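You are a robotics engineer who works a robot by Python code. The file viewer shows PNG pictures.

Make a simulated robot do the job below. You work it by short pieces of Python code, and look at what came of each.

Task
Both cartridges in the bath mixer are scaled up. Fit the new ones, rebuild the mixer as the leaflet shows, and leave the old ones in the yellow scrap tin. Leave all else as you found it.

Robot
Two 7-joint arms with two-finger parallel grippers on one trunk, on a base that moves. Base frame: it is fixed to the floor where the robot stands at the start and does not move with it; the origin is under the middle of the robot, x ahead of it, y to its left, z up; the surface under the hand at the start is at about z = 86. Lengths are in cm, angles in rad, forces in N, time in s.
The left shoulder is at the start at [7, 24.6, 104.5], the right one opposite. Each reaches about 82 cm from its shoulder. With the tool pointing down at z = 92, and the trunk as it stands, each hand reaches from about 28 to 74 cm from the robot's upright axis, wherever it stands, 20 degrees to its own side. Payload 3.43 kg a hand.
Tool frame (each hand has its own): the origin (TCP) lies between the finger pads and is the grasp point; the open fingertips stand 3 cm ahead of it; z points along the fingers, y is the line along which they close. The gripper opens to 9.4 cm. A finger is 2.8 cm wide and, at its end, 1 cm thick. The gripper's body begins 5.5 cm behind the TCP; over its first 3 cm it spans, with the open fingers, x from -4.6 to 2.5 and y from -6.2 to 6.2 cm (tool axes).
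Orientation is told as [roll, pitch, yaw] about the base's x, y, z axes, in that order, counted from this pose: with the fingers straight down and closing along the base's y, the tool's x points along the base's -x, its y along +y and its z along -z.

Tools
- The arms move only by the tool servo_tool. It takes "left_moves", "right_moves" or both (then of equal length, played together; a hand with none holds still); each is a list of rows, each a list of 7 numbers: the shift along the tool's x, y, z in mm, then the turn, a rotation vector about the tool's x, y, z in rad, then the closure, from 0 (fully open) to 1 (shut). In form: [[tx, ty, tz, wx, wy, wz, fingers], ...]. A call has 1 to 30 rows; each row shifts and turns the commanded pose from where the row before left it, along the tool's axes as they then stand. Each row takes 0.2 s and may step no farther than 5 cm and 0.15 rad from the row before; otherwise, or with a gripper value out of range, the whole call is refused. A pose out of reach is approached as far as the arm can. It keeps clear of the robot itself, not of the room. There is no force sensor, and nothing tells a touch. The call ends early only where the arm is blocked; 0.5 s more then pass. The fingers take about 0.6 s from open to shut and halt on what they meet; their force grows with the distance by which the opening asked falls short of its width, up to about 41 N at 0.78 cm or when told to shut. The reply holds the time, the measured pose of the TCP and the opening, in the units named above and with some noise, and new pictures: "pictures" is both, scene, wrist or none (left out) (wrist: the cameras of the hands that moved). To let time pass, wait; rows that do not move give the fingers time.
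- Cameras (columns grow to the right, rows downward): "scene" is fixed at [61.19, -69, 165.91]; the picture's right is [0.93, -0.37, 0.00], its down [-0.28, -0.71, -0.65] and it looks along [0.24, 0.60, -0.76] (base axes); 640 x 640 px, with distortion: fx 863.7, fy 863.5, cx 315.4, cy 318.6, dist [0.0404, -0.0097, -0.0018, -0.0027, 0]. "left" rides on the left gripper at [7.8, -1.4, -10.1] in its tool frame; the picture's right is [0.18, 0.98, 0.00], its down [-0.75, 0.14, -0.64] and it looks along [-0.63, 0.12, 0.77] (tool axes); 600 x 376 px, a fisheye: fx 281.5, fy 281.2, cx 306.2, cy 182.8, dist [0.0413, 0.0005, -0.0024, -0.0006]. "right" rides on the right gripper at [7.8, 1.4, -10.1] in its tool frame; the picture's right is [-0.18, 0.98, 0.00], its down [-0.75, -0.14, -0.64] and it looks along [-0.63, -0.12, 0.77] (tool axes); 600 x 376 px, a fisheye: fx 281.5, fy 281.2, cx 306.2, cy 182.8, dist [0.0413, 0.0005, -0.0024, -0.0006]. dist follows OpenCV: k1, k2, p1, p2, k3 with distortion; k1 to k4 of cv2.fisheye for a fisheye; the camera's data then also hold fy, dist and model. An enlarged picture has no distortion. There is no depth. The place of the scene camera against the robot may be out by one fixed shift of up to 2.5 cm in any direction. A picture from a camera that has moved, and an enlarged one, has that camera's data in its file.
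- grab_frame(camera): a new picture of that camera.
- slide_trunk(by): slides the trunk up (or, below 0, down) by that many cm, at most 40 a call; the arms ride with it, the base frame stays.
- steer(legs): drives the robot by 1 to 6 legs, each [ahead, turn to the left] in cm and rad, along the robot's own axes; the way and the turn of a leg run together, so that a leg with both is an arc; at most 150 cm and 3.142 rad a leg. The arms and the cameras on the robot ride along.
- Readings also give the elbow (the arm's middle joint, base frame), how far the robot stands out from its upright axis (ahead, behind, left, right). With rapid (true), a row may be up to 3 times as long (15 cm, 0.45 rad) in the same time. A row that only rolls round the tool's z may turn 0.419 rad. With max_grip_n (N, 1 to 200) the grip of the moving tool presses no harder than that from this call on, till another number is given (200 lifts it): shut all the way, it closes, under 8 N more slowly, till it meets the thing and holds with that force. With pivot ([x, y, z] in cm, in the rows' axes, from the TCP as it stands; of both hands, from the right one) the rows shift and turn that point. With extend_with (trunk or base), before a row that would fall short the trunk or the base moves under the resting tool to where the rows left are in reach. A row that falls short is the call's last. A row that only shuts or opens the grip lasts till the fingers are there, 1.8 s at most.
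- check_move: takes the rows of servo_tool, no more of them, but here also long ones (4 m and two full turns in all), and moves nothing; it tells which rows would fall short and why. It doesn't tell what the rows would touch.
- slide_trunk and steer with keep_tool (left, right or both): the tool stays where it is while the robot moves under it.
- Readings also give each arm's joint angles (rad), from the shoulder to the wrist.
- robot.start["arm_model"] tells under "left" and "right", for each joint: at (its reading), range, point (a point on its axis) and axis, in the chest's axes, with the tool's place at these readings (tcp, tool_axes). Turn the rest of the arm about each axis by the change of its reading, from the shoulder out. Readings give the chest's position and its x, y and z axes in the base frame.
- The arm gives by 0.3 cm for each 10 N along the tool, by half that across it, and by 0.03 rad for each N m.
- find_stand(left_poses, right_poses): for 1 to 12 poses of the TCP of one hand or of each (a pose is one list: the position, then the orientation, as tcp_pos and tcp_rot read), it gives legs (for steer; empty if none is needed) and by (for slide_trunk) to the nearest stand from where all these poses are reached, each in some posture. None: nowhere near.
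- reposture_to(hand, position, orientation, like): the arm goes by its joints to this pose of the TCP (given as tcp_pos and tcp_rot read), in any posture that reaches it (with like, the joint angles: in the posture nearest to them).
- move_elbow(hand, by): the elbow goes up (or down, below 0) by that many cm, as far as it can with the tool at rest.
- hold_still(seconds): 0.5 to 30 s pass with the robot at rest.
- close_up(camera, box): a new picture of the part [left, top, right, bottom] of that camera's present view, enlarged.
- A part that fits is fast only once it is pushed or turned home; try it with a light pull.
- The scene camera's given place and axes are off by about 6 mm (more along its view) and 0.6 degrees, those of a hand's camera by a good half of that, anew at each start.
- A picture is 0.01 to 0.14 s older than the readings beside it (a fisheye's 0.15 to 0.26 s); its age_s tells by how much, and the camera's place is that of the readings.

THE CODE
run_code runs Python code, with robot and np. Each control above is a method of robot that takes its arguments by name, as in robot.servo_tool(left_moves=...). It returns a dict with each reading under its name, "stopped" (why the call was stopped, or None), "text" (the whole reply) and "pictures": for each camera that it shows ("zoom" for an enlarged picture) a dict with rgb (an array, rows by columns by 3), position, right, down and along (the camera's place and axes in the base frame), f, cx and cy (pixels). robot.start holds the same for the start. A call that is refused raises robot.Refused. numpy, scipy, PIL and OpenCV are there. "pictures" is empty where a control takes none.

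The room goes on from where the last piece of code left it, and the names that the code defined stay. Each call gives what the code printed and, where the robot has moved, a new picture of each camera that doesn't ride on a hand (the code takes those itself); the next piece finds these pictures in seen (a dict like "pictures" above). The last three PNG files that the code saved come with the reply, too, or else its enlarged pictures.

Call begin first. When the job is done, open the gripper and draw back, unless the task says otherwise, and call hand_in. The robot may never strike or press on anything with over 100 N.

Request:
begin()

```text
The code runs in /workdir/runs/start0.
clock: 0.0
left_tcp_pos: [41.39, 9.24, 117.44]
left_tcp_rot: [0.001, -0.001, 0.003]
left_gripper_width: 9.4
left_joint angles: [2.782, 0.372, 0.955, 1.522, 0.199, -2.082, 1.552]
left_elbow: [18.71, 32.65, 129.93]
right_tcp_pos: [51.43, -31.83, 121.01]
right_tcp_rot: [0.001, -0.002, 0.001]
right_gripper_width: 9.41
right_joint angles: [2.784, 0.281, 0.222, 1.023, 1.981, 2.26, 2.365]
right_elbow: [19.52, -32.11, 129.54]
trunk travel left (down, up): [-62.5, 21.5]
robot x, y, heading: [0.07, 0.14, 0.0]
stands out: [57.5, 27.2, 40.7, 38.4]
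chest position: [0.07, -0.04, 104.49]
chest axes: [[1.0, 0.0, -0.0001], [0.0, 1.0, 0.0001], [0.0001, -0.0001, 1.0]]
at 0 s; pictures: scene
```

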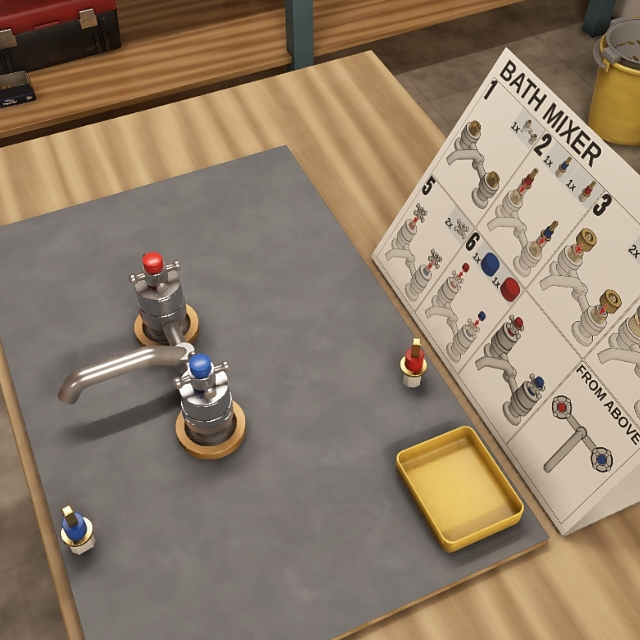

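```python
from PIL import Image
import json
print(robot.start.keys())
print(robot.start['arm_model'])
def save(p,name):
    Image.fromarray(np.asarray(p['rgb']).astype(np.uint8)).save(name)
r=robot.close_up(camera='scene',box=[370,40,640,310]); save(r['pictures']['zoom'],'a.png')
r=robot.close_up(camera='scene',box=[370,240,640,510]); save(r['pictures']['zoom'],'b.png')
r=robot.close_up(camera='scene',box=[40,230,290,480]); save(r['pictures']['zoom'],'c.png')
print({k:v for k,v in r['pictures']['zoom'].items() if k!='rgb'})
print(r['text'])
```

```text
dict_keys(['stopped', 'text', 'clock', 'left_tcp_pos', 'left_tcp_rot', 'left_gripper_width', 'left_joint angles', 'left_elbow', 'right_tcp_pos', 'right_tcp_rot', 'right_gripper_width', 'right_joint angles', 'right_elbow', 'trunk travel left (down, up)', 'robot x, y, heading', 'stands out', 'chest position', 'chest axes', 'pictures', 'arm_model'])
{'left': {'at': [2.78275, 0.3721, 0.95487, 1.52123, 0.19862, -2.0827, 1.55107], 'range': [[-1.15192, 2.96706], [-0.40143, 2.56563], [-2.56563, 2.56563], [0.03491, 2.51327], [-2.86234, 2.86234], [-2.86234, 2.86234], [-3.00197, 3.00197]], 'point': [[6.99, 17.71, 0.01], [6.99, 24.63, 0.01], [9.83, 27.79, 7.58], [18.37, 32.91, 25.48], [26.31, 26.16, 29.32], [41.34, 9.3, 32.01], [41.34, 9.3, 26.51]], 'axis': [[0.0, -1.0, 0.0001], [-0.9363, 0.0, 0.3511], [-0.3271, -0.3637, -0.8722], [0.6905, 0.5382, -0.4833], [-0.6606, 0.7414, -0.1181], [-0.8662, -0.0175, 0.4995], [-0.0008, 0.0007, 1.0]], 'slides': [False, False, False, False, False, False, False], 'tcp': [41.35, 9.29, 13.01], 'tool_axes': [[-1.0, -0.0009, -0.0008], [-0.0009, 1.0, -0.0007], [0.0008, -0.0007, -1.0]]}, 'right': {'at': [2.78467, 0.2803, 0.22183, 1.02259, 1.98147, 2.2602, 2.36405], 'range': [[-1.15192, 2.96706], [-0.40143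, 2.56563], [-2.56563, 2.56563], [0.03491, 2.51327], [-2.86234, 2.86234], [-2.86234, 2.86234], [-3.00197, 3.00197]], 'point': [[6.99, -17.7, 0.01], [6.99, -24.62, 0.01], [9.9, -27.02, 7.83], [19.48, -32.0, 25.24], [29.3, -32.64, 30.39], [51.43, -31.81, 35.55], [51.44, -31.81, 30.05]], 'axis': [[0.0, -1.0, 0.0001], [0.937, 0.0, -0.3493], [0.3357, -0.2765, 0.9005], [-0.1119, 0.9374, 0.3296], [0.9732, 0.0364, 0.2271], [0.6075, 0.6172, -0.5], [0.0003, -0.0001, -1.0]], 'slides': [False, False, False, False, False, False, False], 'tcp': [51.44, -31.81, 16.55], 'tool_axes': [[-1.0, -0.0001, -0.0003], [-0.0001, 1.0, -0.0001], [0.0003, -0.0001, -1.0]]}}
{'position': array([ 61.19, -69.  , 165.91]), 'right': array([ 0.9288, -0.3707,  0.    ]), 'down': array([-0.2831, -0.7093, -0.6456]), 'along': array([ 0.2393,  0.5996, -0.7637]), 'f': 2212.3, 'cx': 702.7, 'cy': 226.6, 'age_s': 0.077}
2.56 times; it has an f, cx and cy of its own
at 0 s; pictures: a.png, b.png, c.png
```

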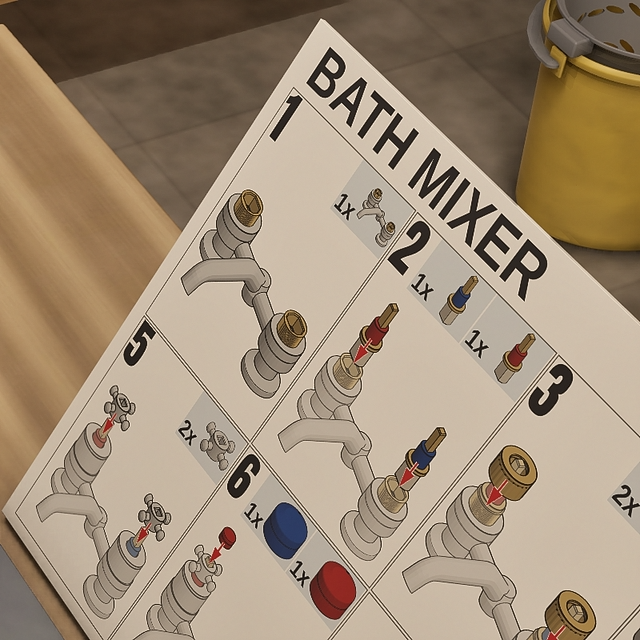

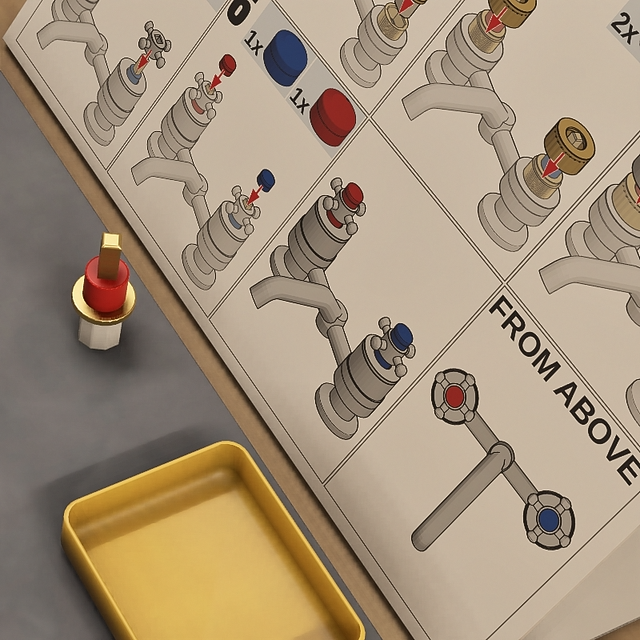

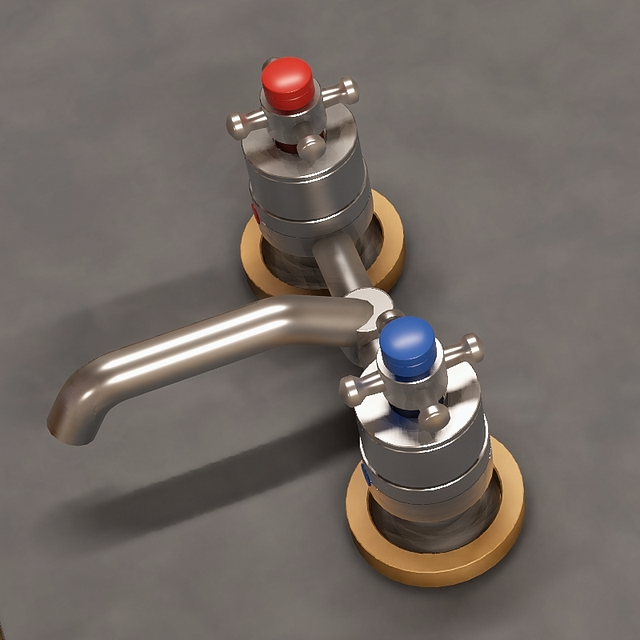

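```python
for c in ['left','right']:
    r=robot.grab_frame(camera=c); save(r['pictures'][c],c+'.png')
    print({k:v for k,v in r['pictures'][c].items() if k!='rgb'})
print({k:v for k,v in robot.start['pictures']['scene'].items() if k!='rgb'})
```

```text
{'position': array([ 33.68,   7.8 , 127.6 ]), 'right': array([-0.1871,  0.9823, -0.0015]), 'down': array([0.7521, 0.1443, 0.643 ]), 'along': array([ 0.6319,  0.1192, -0.7658]), 'f': 281.5, 'cx': 306.2, 'cy': 182.8, 'fy': 281.2, 'dist': array([ 0.0413,  0.0005, -0.0024, -0.0006]), 'model': 'fisheye', 'age_s': 0.19}
{'position': array([ 43.82, -30.28, 131.12]), 'right': array([0.1827, 0.9831, 0.    ]), 'down': array([ 0.7546, -0.1402,  0.641 ]), 'along': array([ 0.6303, -0.1171, -0.7675]), 'f': 281.5, 'cx': 306.2, 'cy': 182.8, 'fy': 281.2, 'dist': array([ 0.0413,  0.0005, -0.0024, -0.0006]), 'model': 'fisheye', 'age_s': 0.249}
{'position': array([ 61.19, -69.  , 165.91]), 'right': array([ 0.9288, -0.3707,  0.    ]), 'down': array([-0.2831, -0.7093, -0.6456]), 'along': array([ 0.2393,  0.5996, -0.7637]), 'f': 863.7, 'cx': 315.4, 'cy': 318.6, 'fy': 863.5, 'dist': array([ 0.0404, -0.0097, -0.0018, -0.0027,  0.    ]), 'model': 'radial', 'age_s': 0.077}
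at 0 s; pictures: left.png, right.png
```

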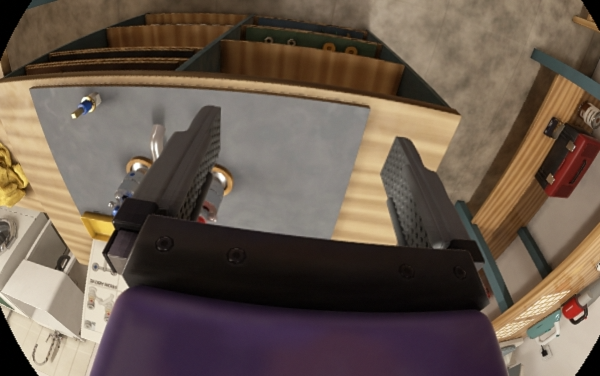

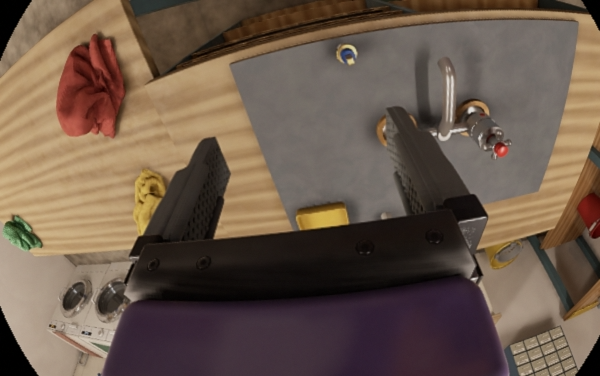

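```python
import cv2
from scipy.spatial.transform import Rotation as Rot
np.set_printoptions(precision=3,suppress=True)
R0=np.diag([-1.,1,-1])
def Rrpy(rpy): return Rot.from_euler('xyz',rpy).as_matrix()@R0
def rpyR(R): return Rot.from_matrix(R@R0.T).as_euler('xyz')
def camR(p): return np.array([p['right'],p['down'],p['along']])
def ray(p,u,v):
    K=np.array([[p['f'],0,p['cx']],[0,p.get('fy',p['f']),p['cy']],[0,0,1.]])
    pt=np.array([[[u,v]]],float)
    if p.get('model')=='fisheye':
        xd=(u-p['cx'])/p['f']; yd=(v-p['cy'])/p['fy']; td=np.hypot(xd,yd); k=p['dist']; t=td
        for _ in range(20): t=td/(1+k[0]*t**2+k[1]*t**4+k[2]*t**6+k[3]*t**8)
        d=np.array([xd/max(td,1e-9)*np.sin(t),yd/max(td,1e-9)*np.sin(t),np.cos(t)])
    elif 'dist' in p and p.get('model'):
        x=cv2.undistortPoints(pt,K,np.array(p['dist'],float))[0,0]; d=np.array([x[0],x[1],1])
    else: d=np.array([(u-p['cx'])/p['f'],(v-p['cy'])/p.get('fy',p['f']),1])
    d=camR(p).T@d
    return np.array(p['position'],float),d/np.linalg.norm(d)
def proj(p,X):
    X=np.atleast_2d(np.array(X,float)); c=(X-p['position'])@camR(p).T
    K=np.array([[p['f'],0,p['cx']],[0,p.get('fy',p['f']),p['cy']],[0,0,1.]])
    if p.get('model')=='fisheye':
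        r=np.hypot(c[:,0],c[:,1]); t=np.arctan2(r,c[:,2]); k=p['dist']
        td=t*(1+k[0]*t**2+k[1]*t**4+k[2]*t**6+k[3]*t**8); s=td/np.maximum(r,1e-9)
        return np.stack([p['f']*c[:,0]*s+p['cx'],p['fy']*c[:,1]*s+p['cy']],1)
    if p.get('model'):
        return cv2.projectPoints(c,np.zeros(3),np.zeros(3),K,np.array(p['dist'],float))[0][:,0]
    return np.stack([p['f']*c[:,0]/c[:,2]+p['cx'],p.get('fy',p['f'])*c[:,1]/c[:,2]+p['cy']],1)
def onz(p,u,v,z):
    o,d=ray(p,u,v); return o+d*(z-o[2])/d[2]
def tri(obs):
    A=np.zeros((3,3));b=np.zeros(3);rs=[]
    for p,u,v in obs:
        o,d=ray(p,u,v);M=np.eye(3)-np.outer(d,d);A+=M;b+=M@o;rs.append((o,M))
    X=np.linalg.solve(A,b)
    return X,[round(float(np.linalg.norm(M@(X-o))),3) for o,M in rs]
S=robot.start['pictures']['scene']; PR=r['pictures']['right']
for n,(u,v) in dict(blue_base=(210,430),red_base=(166,325),newblue=(82,547),newred=(412,383),tin1=(400,470),tin2=(470,440),tin3=(520,520),tin4=(450,552),leafL=(374,260),leafR=(563,535),matA=(287,146),matB=(549,541),matC=(80,639),matD=(0,340)).items():
    print(n,onz(S,u,v,86))
print(tri([(S,153,260),(PR,502,150)]))
print(tri([(S,69,510),(PR,351,62)]))
```

```text
blue_base [ 69.655 -16.791  86.   ]
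red_base [69.19  -0.552 86.   ]
newblue [ 53.971 -25.145  86.   ]
newred [ 92.895 -19.277  86.   ]
tin1 [ 86.77  -29.003  86.   ]
tin2 [ 95.398 -28.459  86.   ]
tin3 [ 95.562 -38.694  86.   ]
tin4 [ 87.394 -39.148  86.   ]
leafL [96.88   0.104 86.   ]
leafR [ 98.701 -41.693  86.   ]
matA [94.582 25.766 86.   ]
matB [ 97.063 -41.734  86.   ]
matC [ 51.968 -34.031  86.   ]
matD [50.51   4.406 86.   ]
(array([68.797, -3.994, 99.966]), [0.474, 0.474])
(array([ 54.456, -26.432,  95.491]), [0.039, 0.039])
at 0 s; pictures: none, as the robot has not moved
```

```python
ST={'r':robot.start}
GR={'left':0.,'right':0.}
def upd(r):
    if 'left_tcp_pos' in r: ST['r']=r
    return r
def pose(h):
    r=ST['r']; return np.array(r[h+'_tcp_pos'],float),Rrpy(r[h+'_tcp_rot'])
def mkrows(p0,Ra,p1,Rb,g,step=3.0,astep=0.12,n=None):
    rv=Rot.from_matrix(Ra.T@Rb).as_rotvec()
    if n is None: n=max(1,int(np.ceil(max(np.linalg.norm(p1-p0)/step,np.linalg.norm(rv)/astep))))
    rows=[];R=Ra.copy();dR=Rot.from_rotvec(rv/n).as_matrix()
    for i in range(n):
        t=R.T@(p1-p0)/n*10
        rows.append([*map(float,t),*map(float,rv/n),float(g)]);R=R@dR
    return rows
def play(h,rows,**kw):
    r=None
    for i in range(0,len(rows),30):
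        r=upd(robot.servo_tool(**{h+'_moves':rows[i:i+30]},**kw))
        GR[h]=rows[i:i+30][-1][6]
        if r['stopped']: print('STOPPED',r['stopped']); break
    return r
def show(h):
    r=ST['r']; print(h,r[h+'_tcp_pos'],r[h+'_tcp_rot'],'w',r[h+'_gripper_width'],'q',r[h+'_joint angles'],'elb',r[h+'_elbow'])
def goto(h,p,rpy=None,g=None,step=3.0,astep=0.12,quiet=False,**kw):
    p0,Ra=pose(h); Rb=Ra if rpy is None else (Rrpy(rpy) if np.ndim(rpy)==1 else rpy)
    r=play(h,mkrows(p0,Ra,np.array(p,float),Rb,GR[h] if g is None else g,step,astep),**kw)
    if not quiet: show(h)
    return r
def chk(h,p,rpy):
    p0,Ra=pose(h); Rb=Rrpy(rpy) if np.ndim(rpy)==1 else rpy
    r=robot.check_move(**{h+'_moves':mkrows(p0,Ra,np.array(p,float),Rb,GR[h],n=10)}); print(r['text'])
def grab(c,name=None):
    r=robot.grab_frame(camera=c); p=r['pictures'][c]
    if name: save(p,name)
    return p
def zoom(c,box,name=None):
    r=robot.close_up(camera=c,box=[int(round(b)) for b in box]); p=r['pictures']['zoom']
    if name: save(p,name)
    return p
chk('right',[64,-24,118],[0,-0.8,0])
```

```text
every row is in reach
at 0 s; pictures: scene
```

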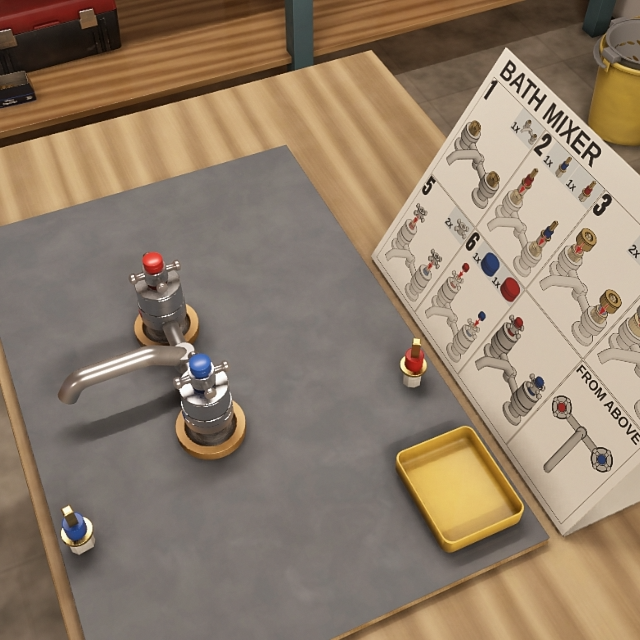

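```python
goto('right',[72,-24,118],[0,-0.8,0])
P1=grab('right','a.png')
```

```text
right [72.39, -24.11, 118.35] [-0.001, -0.795, -0.002] w 9.41 q [2.548, 0.089, 0.185, 0.937, 2.613, 0.974, 3.012] elb [26.04, -26.77, 126.91]
at 2 s; pictures: scene, a.png
```

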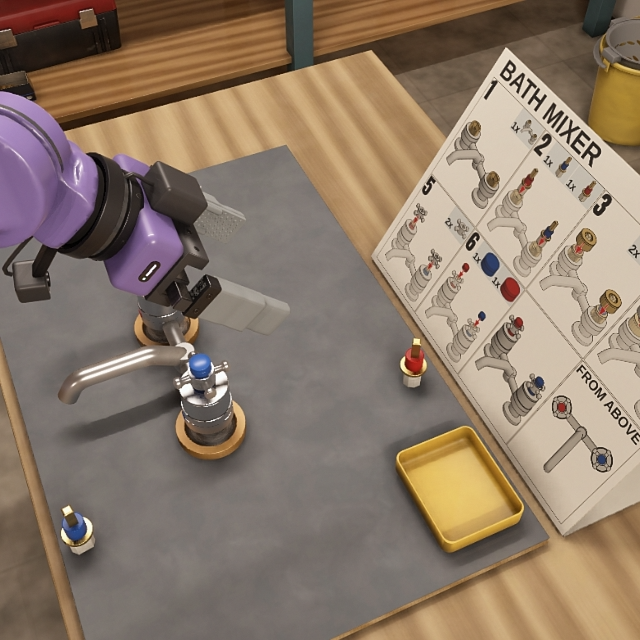

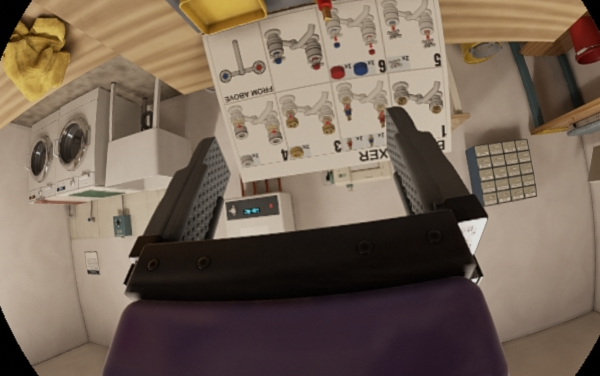

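```python
def save180(p,name): Image.fromarray(np.asarray(p['rgb']).astype(np.uint8)[::-1,::-1]).save(name)
goto('right',[74,-24,116],[0,-0.65,0])
P1=grab('right')
z=zoom('right',[200,10,460,230]); save180(z,'a.png')
z=zoom('right',[215,95,335,215]); save180(z,'b.png')
z=zoom('right',[320,70,440,190]); save180(z,'c.png')
```

```text
right [73.8, -23.89, 115.95] [0.001, -0.652, 0.002] w 9.41 q [2.337, 0.049, 0.183, 0.607, 2.573, 1.285, 2.854] elb [30.02, -25.44, 122.44]
at 3 s; pictures: scene, a.png, b.png, c.png
```

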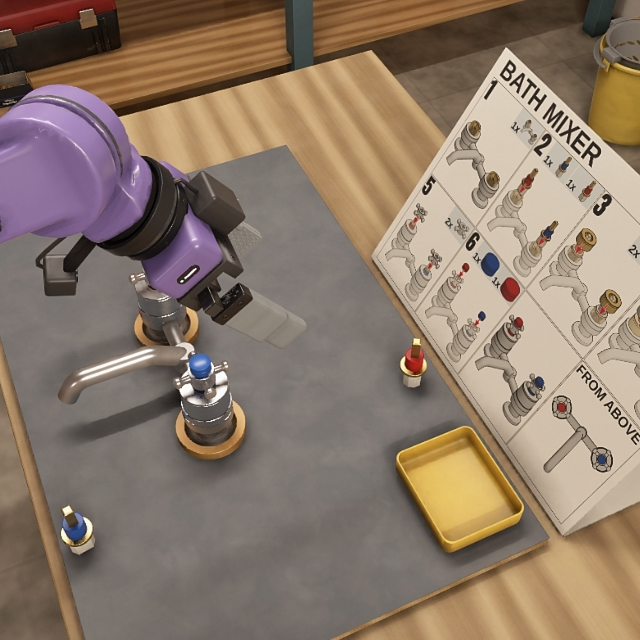

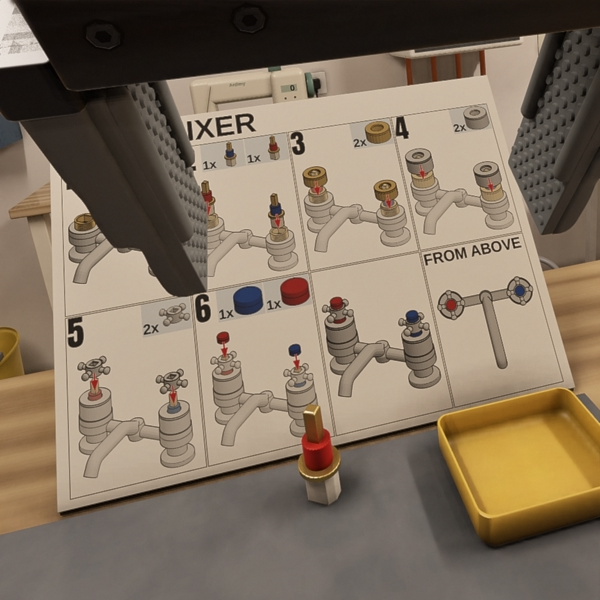

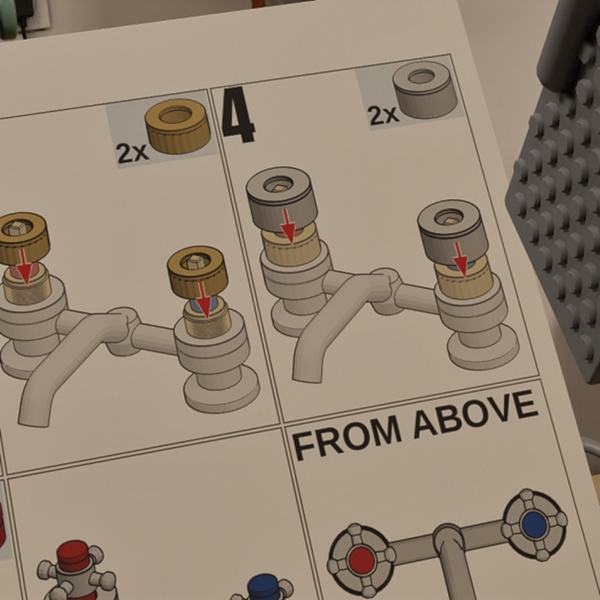

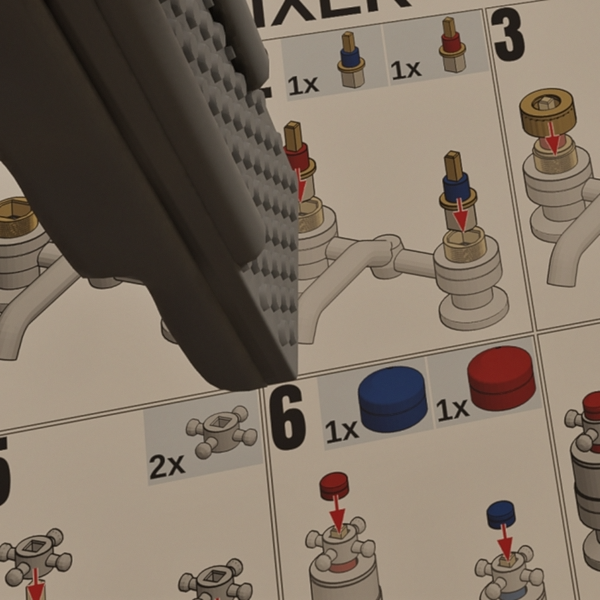

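```python
z=zoom('scene',[440,110,520,210],'a.png')
z=zoom('scene',[380,330,445,395],'b.png')
z=zoom('scene',[45,498,110,563],'c.png')
```

```text
at 3 s; pictures: a.png, b.png, c.png
```

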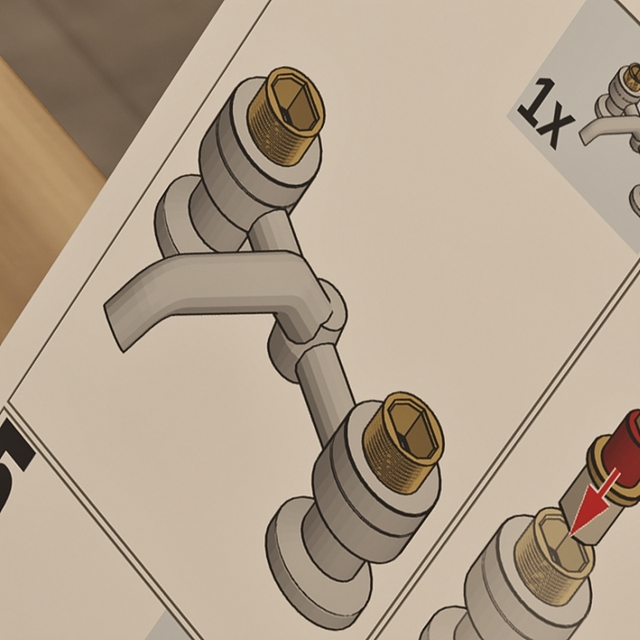

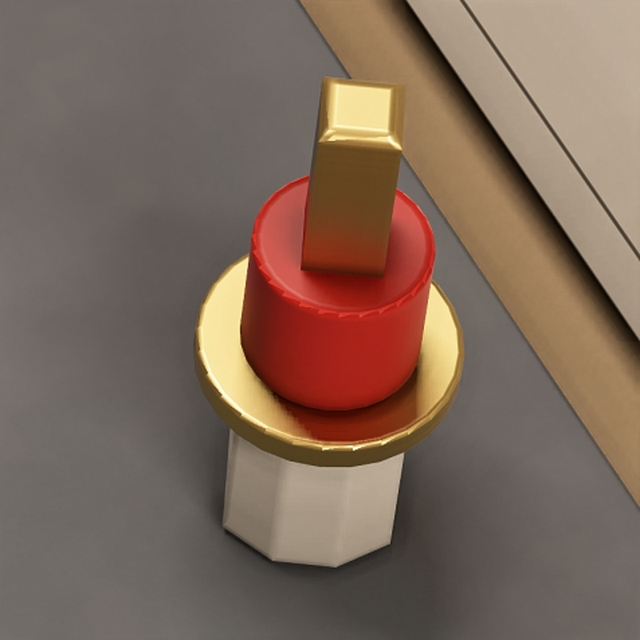

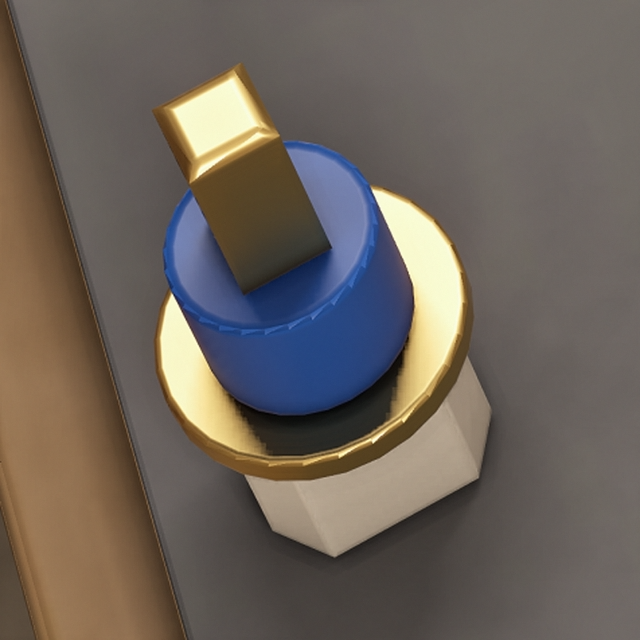

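```python
z=zoom('right',[300,35,360,95]); save180(z,'a.png')
z=zoom('right',[220,55,330,135]); save180(z,'b.png')
z=zoom('right',[330,45,440,125]); save180(z,'c.png')
```

```text
at 3 s; pictures: a.png, b.png, c.png
```

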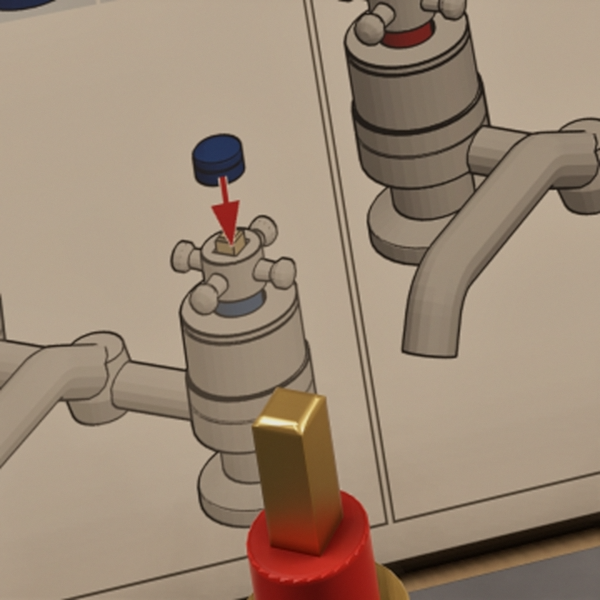

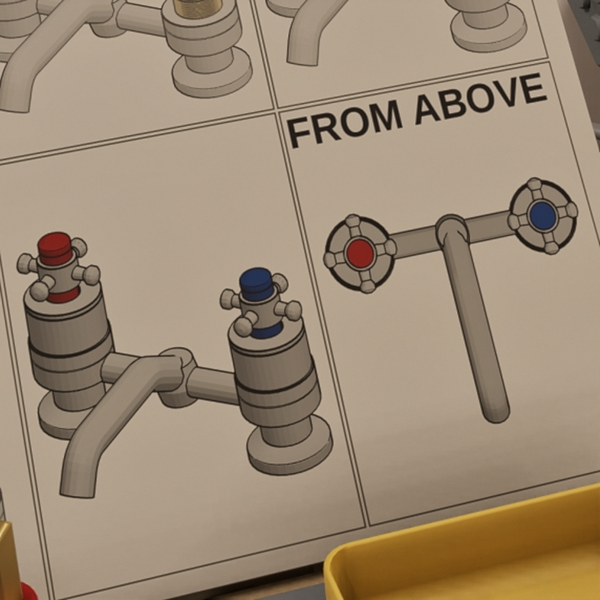

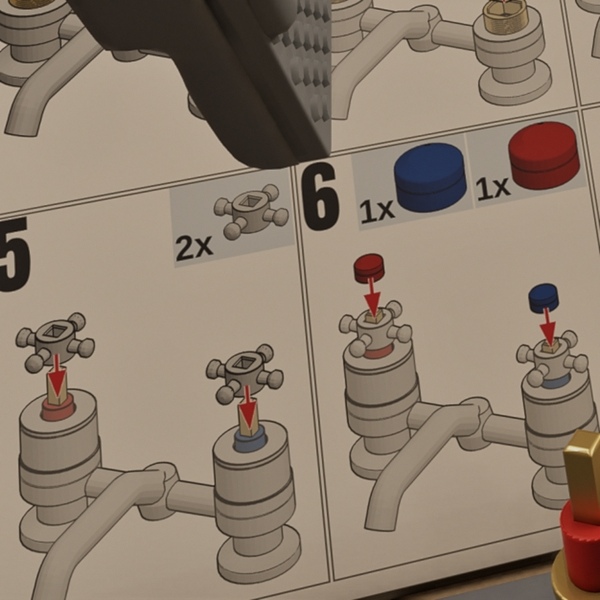

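```python
goto('right',[55,-28,118],[0,0,0])
chk('left',[38,12,112],[0,0.7,0])
print(robot.find_stand(right_poses=[[93,-19,94,0,0,0],[91,-34,94,0,0,0],[69,-4,97,0,0,0],[69,-18,97,0,0,0],[54,-26,94,0,0,0]])['text'])
```

```text
right [54.94, -27.84, 117.75] [0.0, -0.001, 0.001] w 9.41 q [2.695, 0.105, 0.066, 0.988, 2.293, 2.114, 2.414] elb [22.12, -27.42, 129.23]
every row is in reach
legs: [[0.0, -1.03], [43.73, 0.0], [0.0, 2.077]]
by: -10.0
at 5 s; pictures: scene
```

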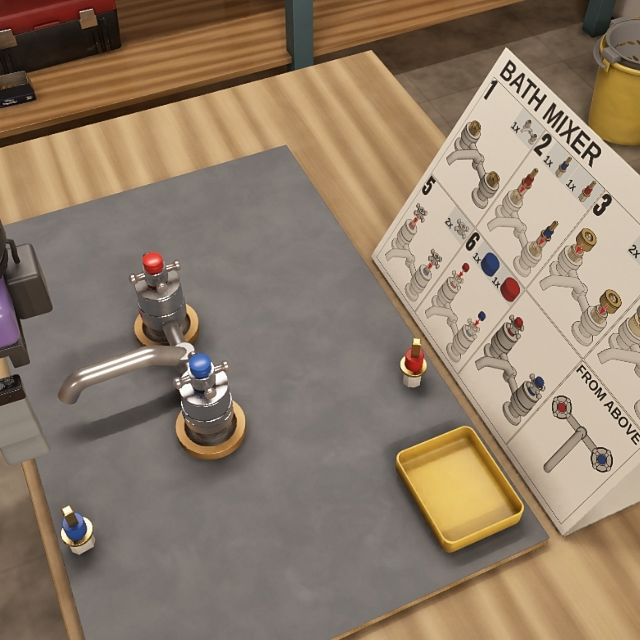

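```python
goto('left',[40,12,113],[0,0.6,0])
PL=grab('left','a.png')
print(ST['r']['text'])
```

```text
left [40.08, 12.09, 113.2] [-0.005, 0.595, 0.0] w 9.4 q [2.628, 0.283, 0.742, 1.401, 0.927, -2.63, 1.796] elb [22.66, 30.83, 128.17]
clock: 7.0
left_tcp_pos: [40.08, 12.09, 113.2]
left_tcp_rot: [-0.005, 0.595, 0.0]
left_gripper_width: 9.4
left_joint angles: [2.628, 0.283, 0.742, 1.401, 0.927, -2.63, 1.796]
left_elbow: [22.66, 30.83, 128.17]
right_tcp_pos: [54.9, -27.83, 117.77]
right_tcp_rot: [0.0, 0.0, 0.001]
right_gripper_width: 9.41
right_joint angles: [2.693, 0.105, 0.066, 0.986, 2.292, 2.115, 2.412]
right_elbow: [22.36, -27.15, 129.09]
left joints allow a turn about the tool's z of: [5.236, -1.571]
trunk travel left (down, up): [-62.5, 21.5]
robot x, y, heading: [0.07, 0.14, 0.0]
stands out: [60.8, 27.2, 38.6, 34.1]
chest position: [0.06, -0.03, 104.49]
chest axes: [[1.0, 0.0, 0.0001], [0.0, 1.0, 0.0], [-0.0001, 0.0, 1.0]]
at 7 s; pictures: scene, a.png
```

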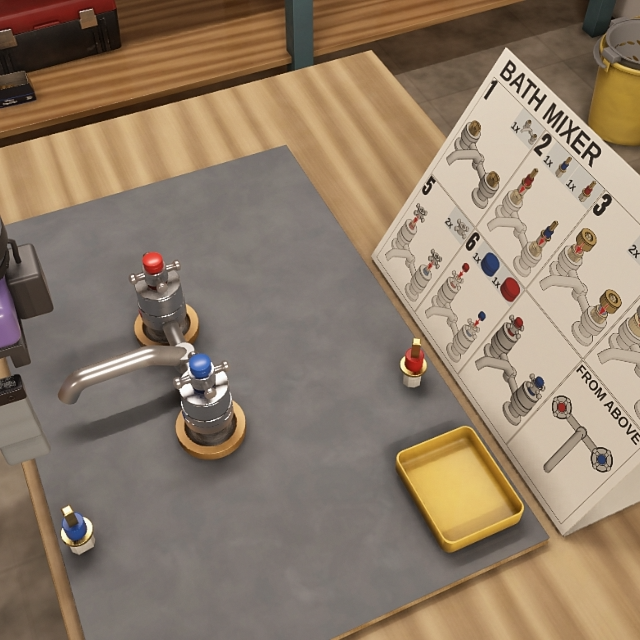

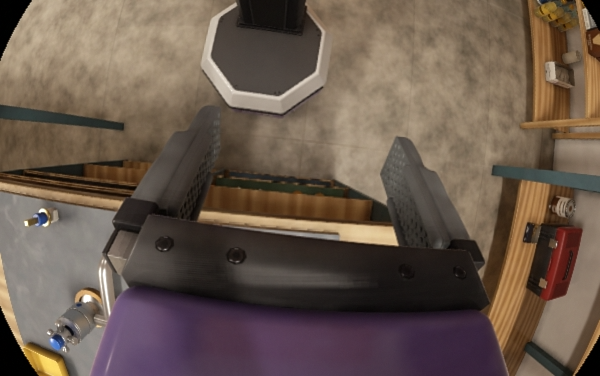

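```python
z=zoom('left',[150,60,420,260],'a.png')
for n,(u,v) in dict(basefrontL=(230,108),basefrontR=(283,115),side=(326,86),side2=(202,70),leg=(124,126),leg2=(492,171)).items():
    print(n,onz(PL,u,v,0),onz(PL,u,v,10))
print(onz(PL,300,222,85),onz(PL,100,188,85))
z=zoom('left',[0,60,260,260],'b.png')
```

```text
basefrontL [ 22.908 -13.6     0.   ] [ 24.209 -11.679  10.   ]
basefrontR [22.593 10.4    0.   ] [23.92  10.414 10.   ]
side [ 6.002 27.443  0.   ] [ 8.646 26.103 10.   ]
side2 [  6.987 -29.802   0.   ] [  9.553 -26.594  10.   ]
leg [ 36.91 -64.94   0.  ] [ 37.099 -58.941  10.   ]
leg2 [ 29.299 127.956   0.   ] [ 30.093 118.632  10.   ]
[49.1   15.402 85.   ] [ 48.812 -17.477  85.   ]
at 7 s; pictures: a.png, b.png
```

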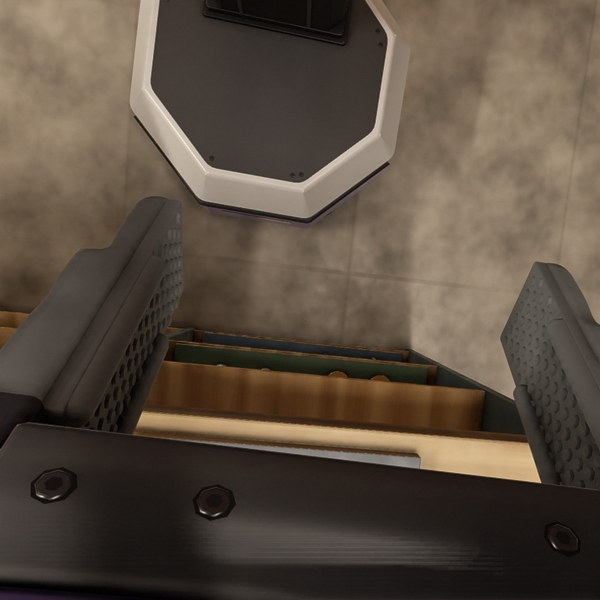

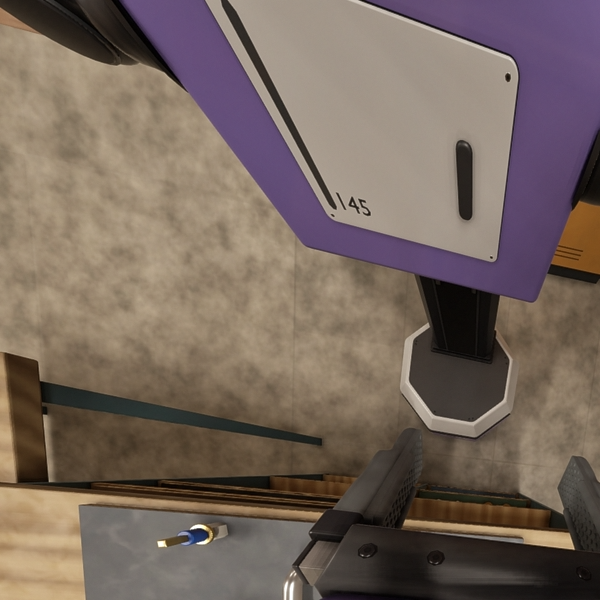

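```python
z=zoom('left',[190,130,400,260],'a.png')
for n,(u,v) in dict(a=(334,178),b=(225,172),c=(300,176)).items():
    print(n,onz(PL,u,v,0))
AM=robot.start['arm_model']
def fk(h,q,chest=(0,0,104.5),head=0.):
    m=AM[h];R=np.eye(3);t=np.zeros(3);pts=[]
    for i in range(7):
        a=np.array(m['axis'][i]);a=a/np.linalg.norm(a);p=np.array(m['point'][i])
        pts.append(R@p+t)
        Ri=Rot.from_rotvec(a*(q[i]-m['at'][i])).as_matrix()
        t=t+R@(p-Ri@p);R=R@Ri
    Rz=Rot.from_euler('z',head).as_matrix()
    return Rz@(R@np.array(m['tcp'])+t)+chest,Rz@R@np.array(m['tool_axes']).T,[Rz@p+chest for p in pts]
for h in ['left','right']:
    p,R,pts=fk(h,ST['r'][h+'_joint angles']); print(p,rpyR(R),pts[3],pts[5])
```

```text
a [47.061 37.723  0.   ]
b [ 51.609 -11.535   0.   ]
c [48.467 22.166  0.   ]
[ 40.073  12.054 113.152] [-0.004  0.595  0.001] [ 22.822  30.799 128.134] [ 50.723  12.128 128.886]
[ 54.878 -27.916 117.756] [ 0.    -0.001  0.001] [ 22.148 -27.458 129.192] [ 54.854 -27.926 136.756]
at 7 s; pictures: a.png
```

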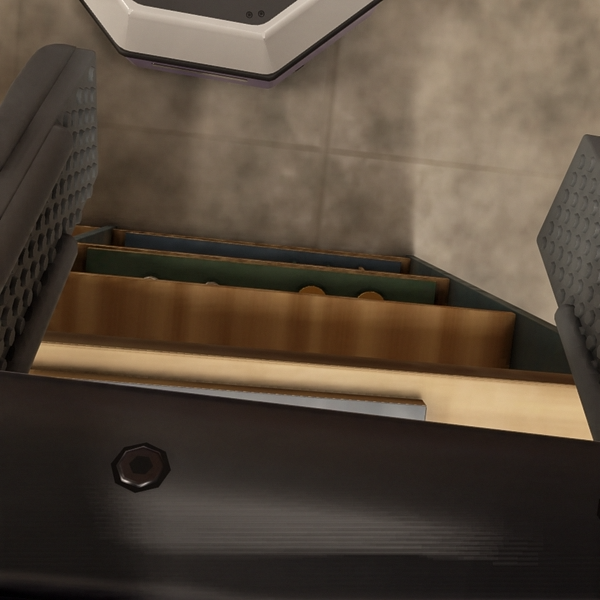

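```python
for n,(u,v) in dict(a=(412,256),b=(112,226),c=(260,242),baseR=(272,84),baseL=(130,64),baseR2=(275,75),baseL2=(122,51)).items():
    print(n,onz(z,u,v,0),onz(z,u,v,10),onz(z,u,v,20))
print(onz(z,580,376,85),onz(z,60,330,85))
for y in (-10,-20):
  print(robot.find_stand(right_poses=[[90,y,94,0,0,0]])['text'])
```

```text
a [47.864 38.365  0.   ] [47.183 36.158 10.   ] [46.502 33.951 20.   ]
b [ 50.3   -11.707   0.   ] [49.425 -9.937 10.   ] [48.551 -8.166 20.   ]
c [49.324 12.465  0.   ] [48.527 12.316 10.   ] [47.73  12.166 20.   ]
baseR [23.404 10.621  0.   ] [24.666 10.618 10.   ] [25.928 10.615 20.   ]
baseL [ 24.13  -12.173   0.   ] [ 25.334 -10.366  10.   ] [26.538 -8.558 20.   ]
baseR2 [21.896 10.89   0.   ] [23.278 10.866 10.   ] [24.66  10.841 20.   ]
baseL2 [ 22.331 -13.663   0.   ] [ 23.678 -11.737  10.   ] [25.025 -9.811 20.   ]
[47.506 30.538 85.   ] [48.796  1.356 85.   ]
legs: [[15.0, 0.0], [0.0, 1.047]]
by: 10.0
legs: [[0.0, -0.464], [16.77, 0.0], [0.0, 1.511]]
by: 10.0
at 7 s; pictures: scene
```

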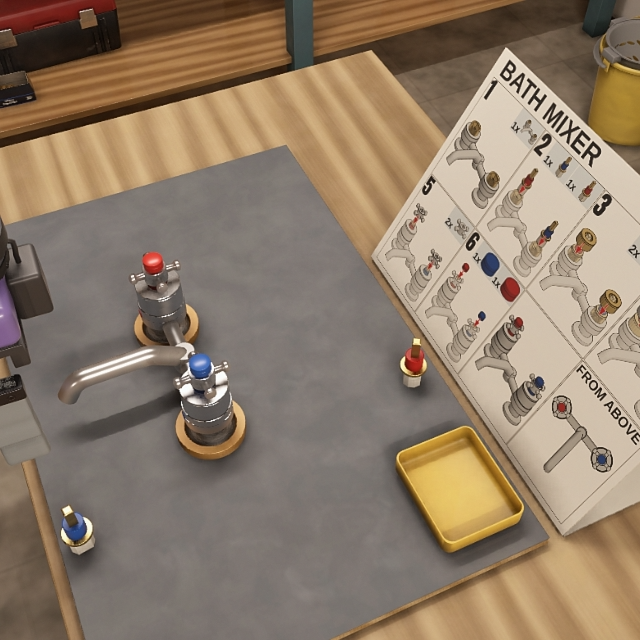

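```python
goto('left',[40,20,116],[0,0,0])
goto('right',[48,-28,118],[0,0,0])
r=upd(robot.slide_trunk(by=9)); 
r=upd(robot.steer(legs=[[18,0],[0,0.35]])); print(r['text'])
```

```text
left [40.06, 19.83, 116.01] [-0.002, 0.002, -0.005] w 9.4 q [2.786, 0.73, 0.981, 1.723, 0.093, -2.239, 1.618] elb [16.66, 42.2, 125.63]
right [47.86, -28.14, 117.95] [0.0, -0.004, -0.002] w 9.41 q [2.962, 0.272, 0.208, 1.367, 2.169, 2.012, 2.613] elb [14.75, -31.78, 131.64]
clock: 15.0
left_tcp_pos: [48.93, 32.39, 124.99]
left_tcp_rot: [0.001, 0.004, 0.35]
left_gripper_width: 9.4
left_joint angles: [2.782, 0.728, 0.983, 1.724, 0.096, -2.244, 1.623]
left_elbow: [19.47, 45.37, 134.79]
right_tcp_pos: [72.98, -9.91, 126.86]
right_tcp_rot: [0.0, -0.003, 0.353]
right_gripper_width: 9.41
right_joint angles: [2.957, 0.283, 0.222, 1.361, 2.152, 2.023, 2.616]
right_elbow: [43.6, -24.77, 140.48]
trunk travel left (down, up): [-71.5, 12.5]
robot x, y, heading: [18.46, 0.03, 0.352]
stands out: [53.5, 27.2, 49.9, 38.5]
chest position: [18.36, -0.07, 113.52]
chest axes: [[0.9384, 0.3456, 0.0], [-0.3456, 0.9384, 0.0004], [0.0001, -0.0003, 1.0]]
at 15 s; pictures: scene
```

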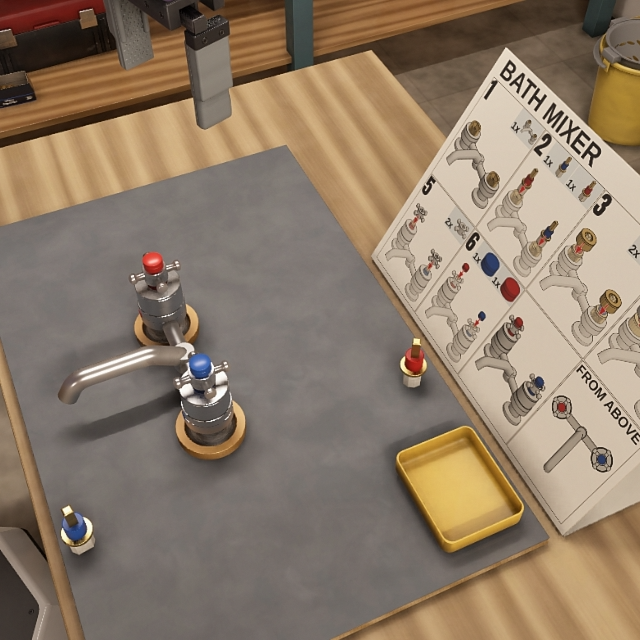

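```python
goto('right',[69,-10,112],[0,0,0.05])
A=[]
for i in range(8):
    r=upd(robot.hold_still(seconds=0.5)); A.append(r['right_tcp_pos']+r['right_tcp_rot'])
A=np.array(A);print(A.mean(0),A.std(0)*1000)
B=[]
for i in range(6):
    r=robot.grab_frame(camera='right'); p=r['pictures']['right'];B.append(np.r_[p['position'],p['along']])
print(r.keys());print(np.array(B))
save(p,'a.png')
print(ST['r']['text'])
```

```text
right [69.59, -9.85, 113.55] [-0.003, -0.004, 0.087] w 9.41 q [1.684, 1.026, 1.997, 1.855, 0.518, 2.834, 3.03] elb [57.3, -36.62, 116.25]
[ 69.636  -9.847 113.54   -0.003  -0.003   0.089] [6.96  4.33  0.    0.    0.331 0.   ]
dict_keys(['stopped', 'text', 'taken', 'pictures'])
[[ 61.67   -8.97  123.66    0.642  -0.066  -0.764]
 [ 61.67   -8.97  123.66    0.642  -0.066  -0.764]
 [ 61.67   -8.97  123.66    0.642  -0.066  -0.764]
 [ 61.67   -8.97  123.66    0.642  -0.066  -0.764]
 [ 61.67   -8.97  123.66    0.642  -0.066  -0.764]
 [ 61.67   -8.97  123.66    0.642  -0.066  -0.764]]
clock: 21.9
left_tcp_pos: [48.92, 32.39, 125.02]
left_tcp_rot: [0.001, 0.006, 0.35]
left_gripper_width: 9.4
left_joint angles: [2.784, 0.726, 0.983, 1.721, 0.099, -2.248, 1.623]
left_elbow: [19.42, 45.14, 134.55]
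right_tcp_pos: [69.64, -9.85, 113.54]
right_tcp_rot: [-0.003, -0.003, 0.089]
right_gripper_width: 9.41
right_joint angles: [1.686, 1.026, 1.995, 1.854, 0.52, 2.834, 3.03]
right_elbow: [57.24, -36.8, 116.37]
trunk travel left (down, up): [-71.5, 12.5]
robot x, y, heading: [18.46, 0.03, 0.352]
stands out: [50.0, 27.2, 49.9, 55.5]
chest position: [18.25, 0.07, 113.4]
chest axes: [[0.9383, 0.3458, -0.0001], [-0.3458, 0.9383, 0.0], [0.0001, 0.0, 1.0]]
at 22 s; pictures: scene, a.png
```

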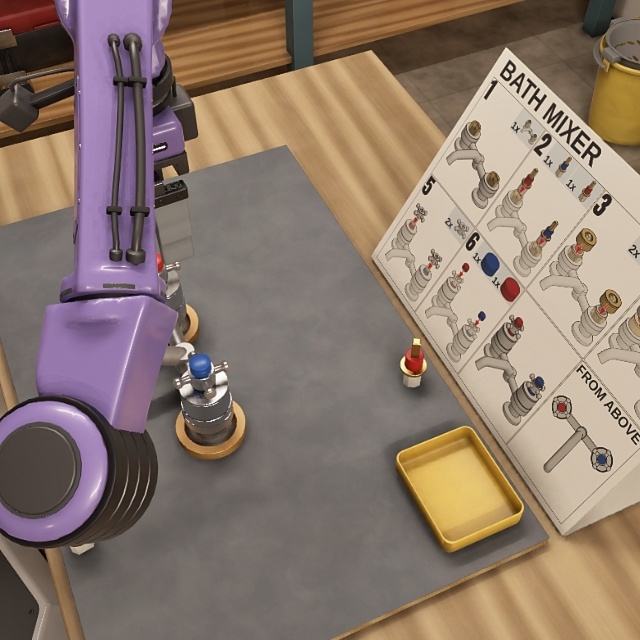

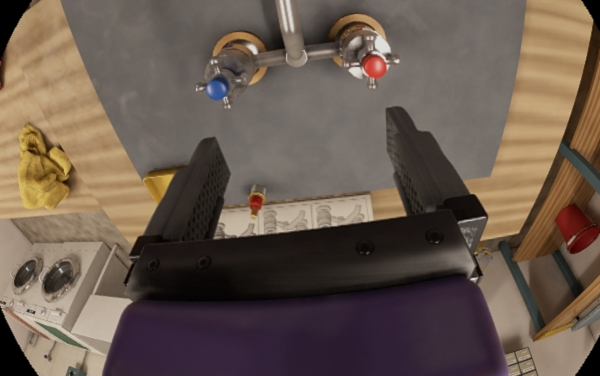

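```python
from scipy.optimize import least_squares
def chest():
    r=ST['r']; ax=np.array(r['chest axes']); return np.array(r['chest position']),np.arctan2(ax[0][1],ax[0][0])
def iks(h,p,R,n=40,ch=None,hd=None,seed=0,w=0.02):
    c,he=chest(); c=c if ch is None else np.array(ch); he=he if hd is None else hd
    rg=np.array(AM[h]['range']);mid=rg.mean(1);half=(rg[:,1]-rg[:,0])/2
    rs=np.random.RandomState(seed);out=[]
    def f(q):
        pp,RR,pts=fk(h,q,c,he)
        return np.r_[(pp-p),30*Rot.from_matrix(RR.T@R).as_rotvec(),w*10*((q-mid)/half)**3]
    for i in range(n):
        s=least_squares(f,mid+half*rs.uniform(-.8,.8,7),bounds=(rg[:,0],rg[:,1]),max_nfev=60)
        if np.linalg.norm(s.fun[:6])<0.1 and all(np.abs(s.x-o).max()>0.15 for o in out): out.append(s.x)
    return [(q,fk(h,q,c,he)[2][3]) for q in out]
c,he=chest()
for dz in (0,10):
  for yaw in (0.05,-1.52,1.62):
    print('dz',dz,'yaw',yaw)
    for q,e in iks('right',np.array([69,-18,98]),Rrpy([0,0,yaw]),n=14,ch=c+[0,0,dz]): print('  ',q,e)
```

```text
dz 0 yaw 0.05
   [ 2.133  1.432  1.091  2.117  1.039  1.95  -2.805] [ 49.054 -44.985 115.782]
   [ 2.01   1.439  1.22   2.118 -0.831 -1.973  1.621] [ 49.11  -44.991 115.286]
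   [ 2.845  0.067 -0.274  2.117  0.246 -0.839  0.222] [ 44.735 -19.331 140.152]
   [ 2.767  1.275  0.382  2.117  1.282  1.709 -2.721] [ 48.448 -44.21  121.249]
   [ 2.677 -0.35  -0.494  2.118 -2.724  1.009  2.35 ] [ 44.175  -7.446 136.986]
   [-0.824  1.728 -2.248  2.118 -0.832 -1.909  1.584] [ 48.967 -44.938 116.677]
dz 0 yaw -1.52
   [ 1.998  1.44   1.233  2.118  1.013  1.975 -1.247] [ 49.104 -44.999 115.234]
   [ 2.819  1.232  0.313  2.117  1.336  1.656 -1.138] [ 48.287 -43.872 122.474]
   [ 2.922  0.427 -0.134  2.118 -0.293 -0.939  2.277] [ 45.638 -29.242 138.328]
   [ 2.717 -0.274 -0.445  2.118 -2.816  0.955 -2.266] [ 44.222  -9.568 138.031]
   [ 1.159  1.427  2.113  2.118 -0.82  -2.124 -3.002] [ 49.417 -44.83  112.144]
   [ 2.828  0.01  -0.299  2.117  0.344 -0.844  1.713] [ 44.619 -17.689 140.072]
dz 0 yaw 1.62
   [ 1.998  1.439  1.232  2.118 -0.831 -1.975  0.053] [ 49.117 -44.99  115.242]
   [1.975 1.441 1.256 2.118 1.009 1.979 1.895] [ 49.12  -44.995 115.152]
   [-0.829  1.727 -2.242  2.118  1.079  1.911  1.925] [ 48.966 -44.943 116.643]
   [2.949 0.839 0.027 2.117 1.795 1.249 2.007] [ 46.961 -38.482 131.896]
   [ 2.699 -0.309 -0.467  2.118 -2.771  0.979  0.831] [ 44.195  -8.562 137.567]
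   [-0.826  1.728 -2.246  2.118 -0.832 -1.909  0.015] [ 48.97  -44.937 116.67 ]
dz 10 yaw 0.05
   [ 2.054  1.394  0.863  2.102  1.054  1.587 -2.625] [ 49.952 -44.438 125.103]
   [ 1.861  1.416  1.07   2.102 -1.153 -1.631  1.474] [ 49.785 -44.605 124.064]
   [ 2.58   0.199 -0.216  2.102  0.019 -0.524  0.25 ] [ 51.926 -20.529 145.791]
   [ 2.57   1.133  0.236  2.102  1.372  1.258 -2.518] [ 51.113 -41.689 132.703]
   [ 2.609  0.345 -0.158  2.102 -0.314 -0.567  0.541] [ 52.129 -24.599 145.26 ]
   [-0.973  1.768 -2.404  2.103 -1.142 -1.553  1.446] [ 50.089 -44.274 125.891]
dz 10 yaw -1.52
   [ 1.848  1.418  1.084  2.102  1.009  1.634 -1.076] [ 49.762 -44.623 124.001]
   [ 2.619  1.006  0.136  2.102  1.513  1.122 -0.93 ] [ 51.502 -39.754 135.665]
   [ 2.583  0.212 -0.211  2.102 -0.011 -0.525  1.846] [ 51.946 -20.879 145.773]
   [ 2.472 -0.156 -0.379  2.103 -2.596  0.642 -2.28 ] [ 50.91  -10.484 144.268]
   [ 2.562  0.121 -0.248  2.102  0.216 -0.522  1.657] [ 51.765 -18.319 145.807]
dz 10 yaw 1.62
   [ 1.852  1.417  1.079  2.103 -1.154 -1.633 -0.095] [ 49.78  -44.61  124.023]
   [1.784 1.422 1.152 2.102 0.997 1.646 2.061] [ 49.72  -44.657 123.713]
   [-0.979  1.767 -2.397  2.102  1.084  1.555  2.102] [ 50.075 -44.289 125.84 ]
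   [1.926 1.41  1.    2.102 1.025 1.618 2.075] [ 49.833 -44.561 124.384]
   [ 2.453 -0.203 -0.404  2.102 -2.522  0.678  0.793] [ 50.723  -9.198 143.755]
   [-0.974  1.768 -2.403  2.103 -1.142 -1.553 -0.124] [ 50.091 -44.273 125.888]
   [ 2.153  1.376  0.755  2.102 -1.143 -1.558 -0.122] [ 50.07  -44.298 125.778]
at 22 s; pictures: none, as the robot has not moved
```

```python
r=upd(robot.slide_trunk(by=8)); show('right')
r=upd(robot.reposture_to(hand='right',position=[69,-12,121],orientation=[0,0,0.05],like=[2.8,0.4,0,1.8,-0.2,-1.5,0.5])); print(r['text'])
```

```text
right [69.69, -9.75, 121.58] [-0.003, -0.003, 0.089] w 9.41 q [1.665, 1.023, 2.018, 1.857, 0.482, 2.864, 3.004] elb [57.35, -36.79, 124.35]
clock: 29.8
left_tcp_pos: [48.91, 32.52, 133.16]
left_tcp_rot: [0.0, 0.001, 0.349]
left_gripper_width: 9.4
left_joint angles: [2.78, 0.728, 0.986, 1.721, 0.098, -2.25, 1.627]
left_elbow: [19.63, 45.07, 142.43]
right_tcp_pos: [69.03, -11.89, 121.05]
right_tcp_rot: [-0.001, -0.001, 0.049]
right_gripper_width: 9.41
right_joint angles: [2.752, 0.981, 0.721, 1.908, -0.332, -1.967, 1.62]
right_elbow: [49.41, -38.93, 137.05]
trunk travel left (down, up): [-79.5, 4.5]
robot x, y, heading: [18.46, 0.03, 0.352]
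stands out: [48.9, 27.2, 50.0, 55.5]
chest position: [18.32, -0.02, 121.54]
chest axes: [[0.9383, 0.3458, -0.0002], [-0.3458, 0.9383, 0.0], [0.0002, 0.0001, 1.0]]
at 30 s; pictures: scene
```

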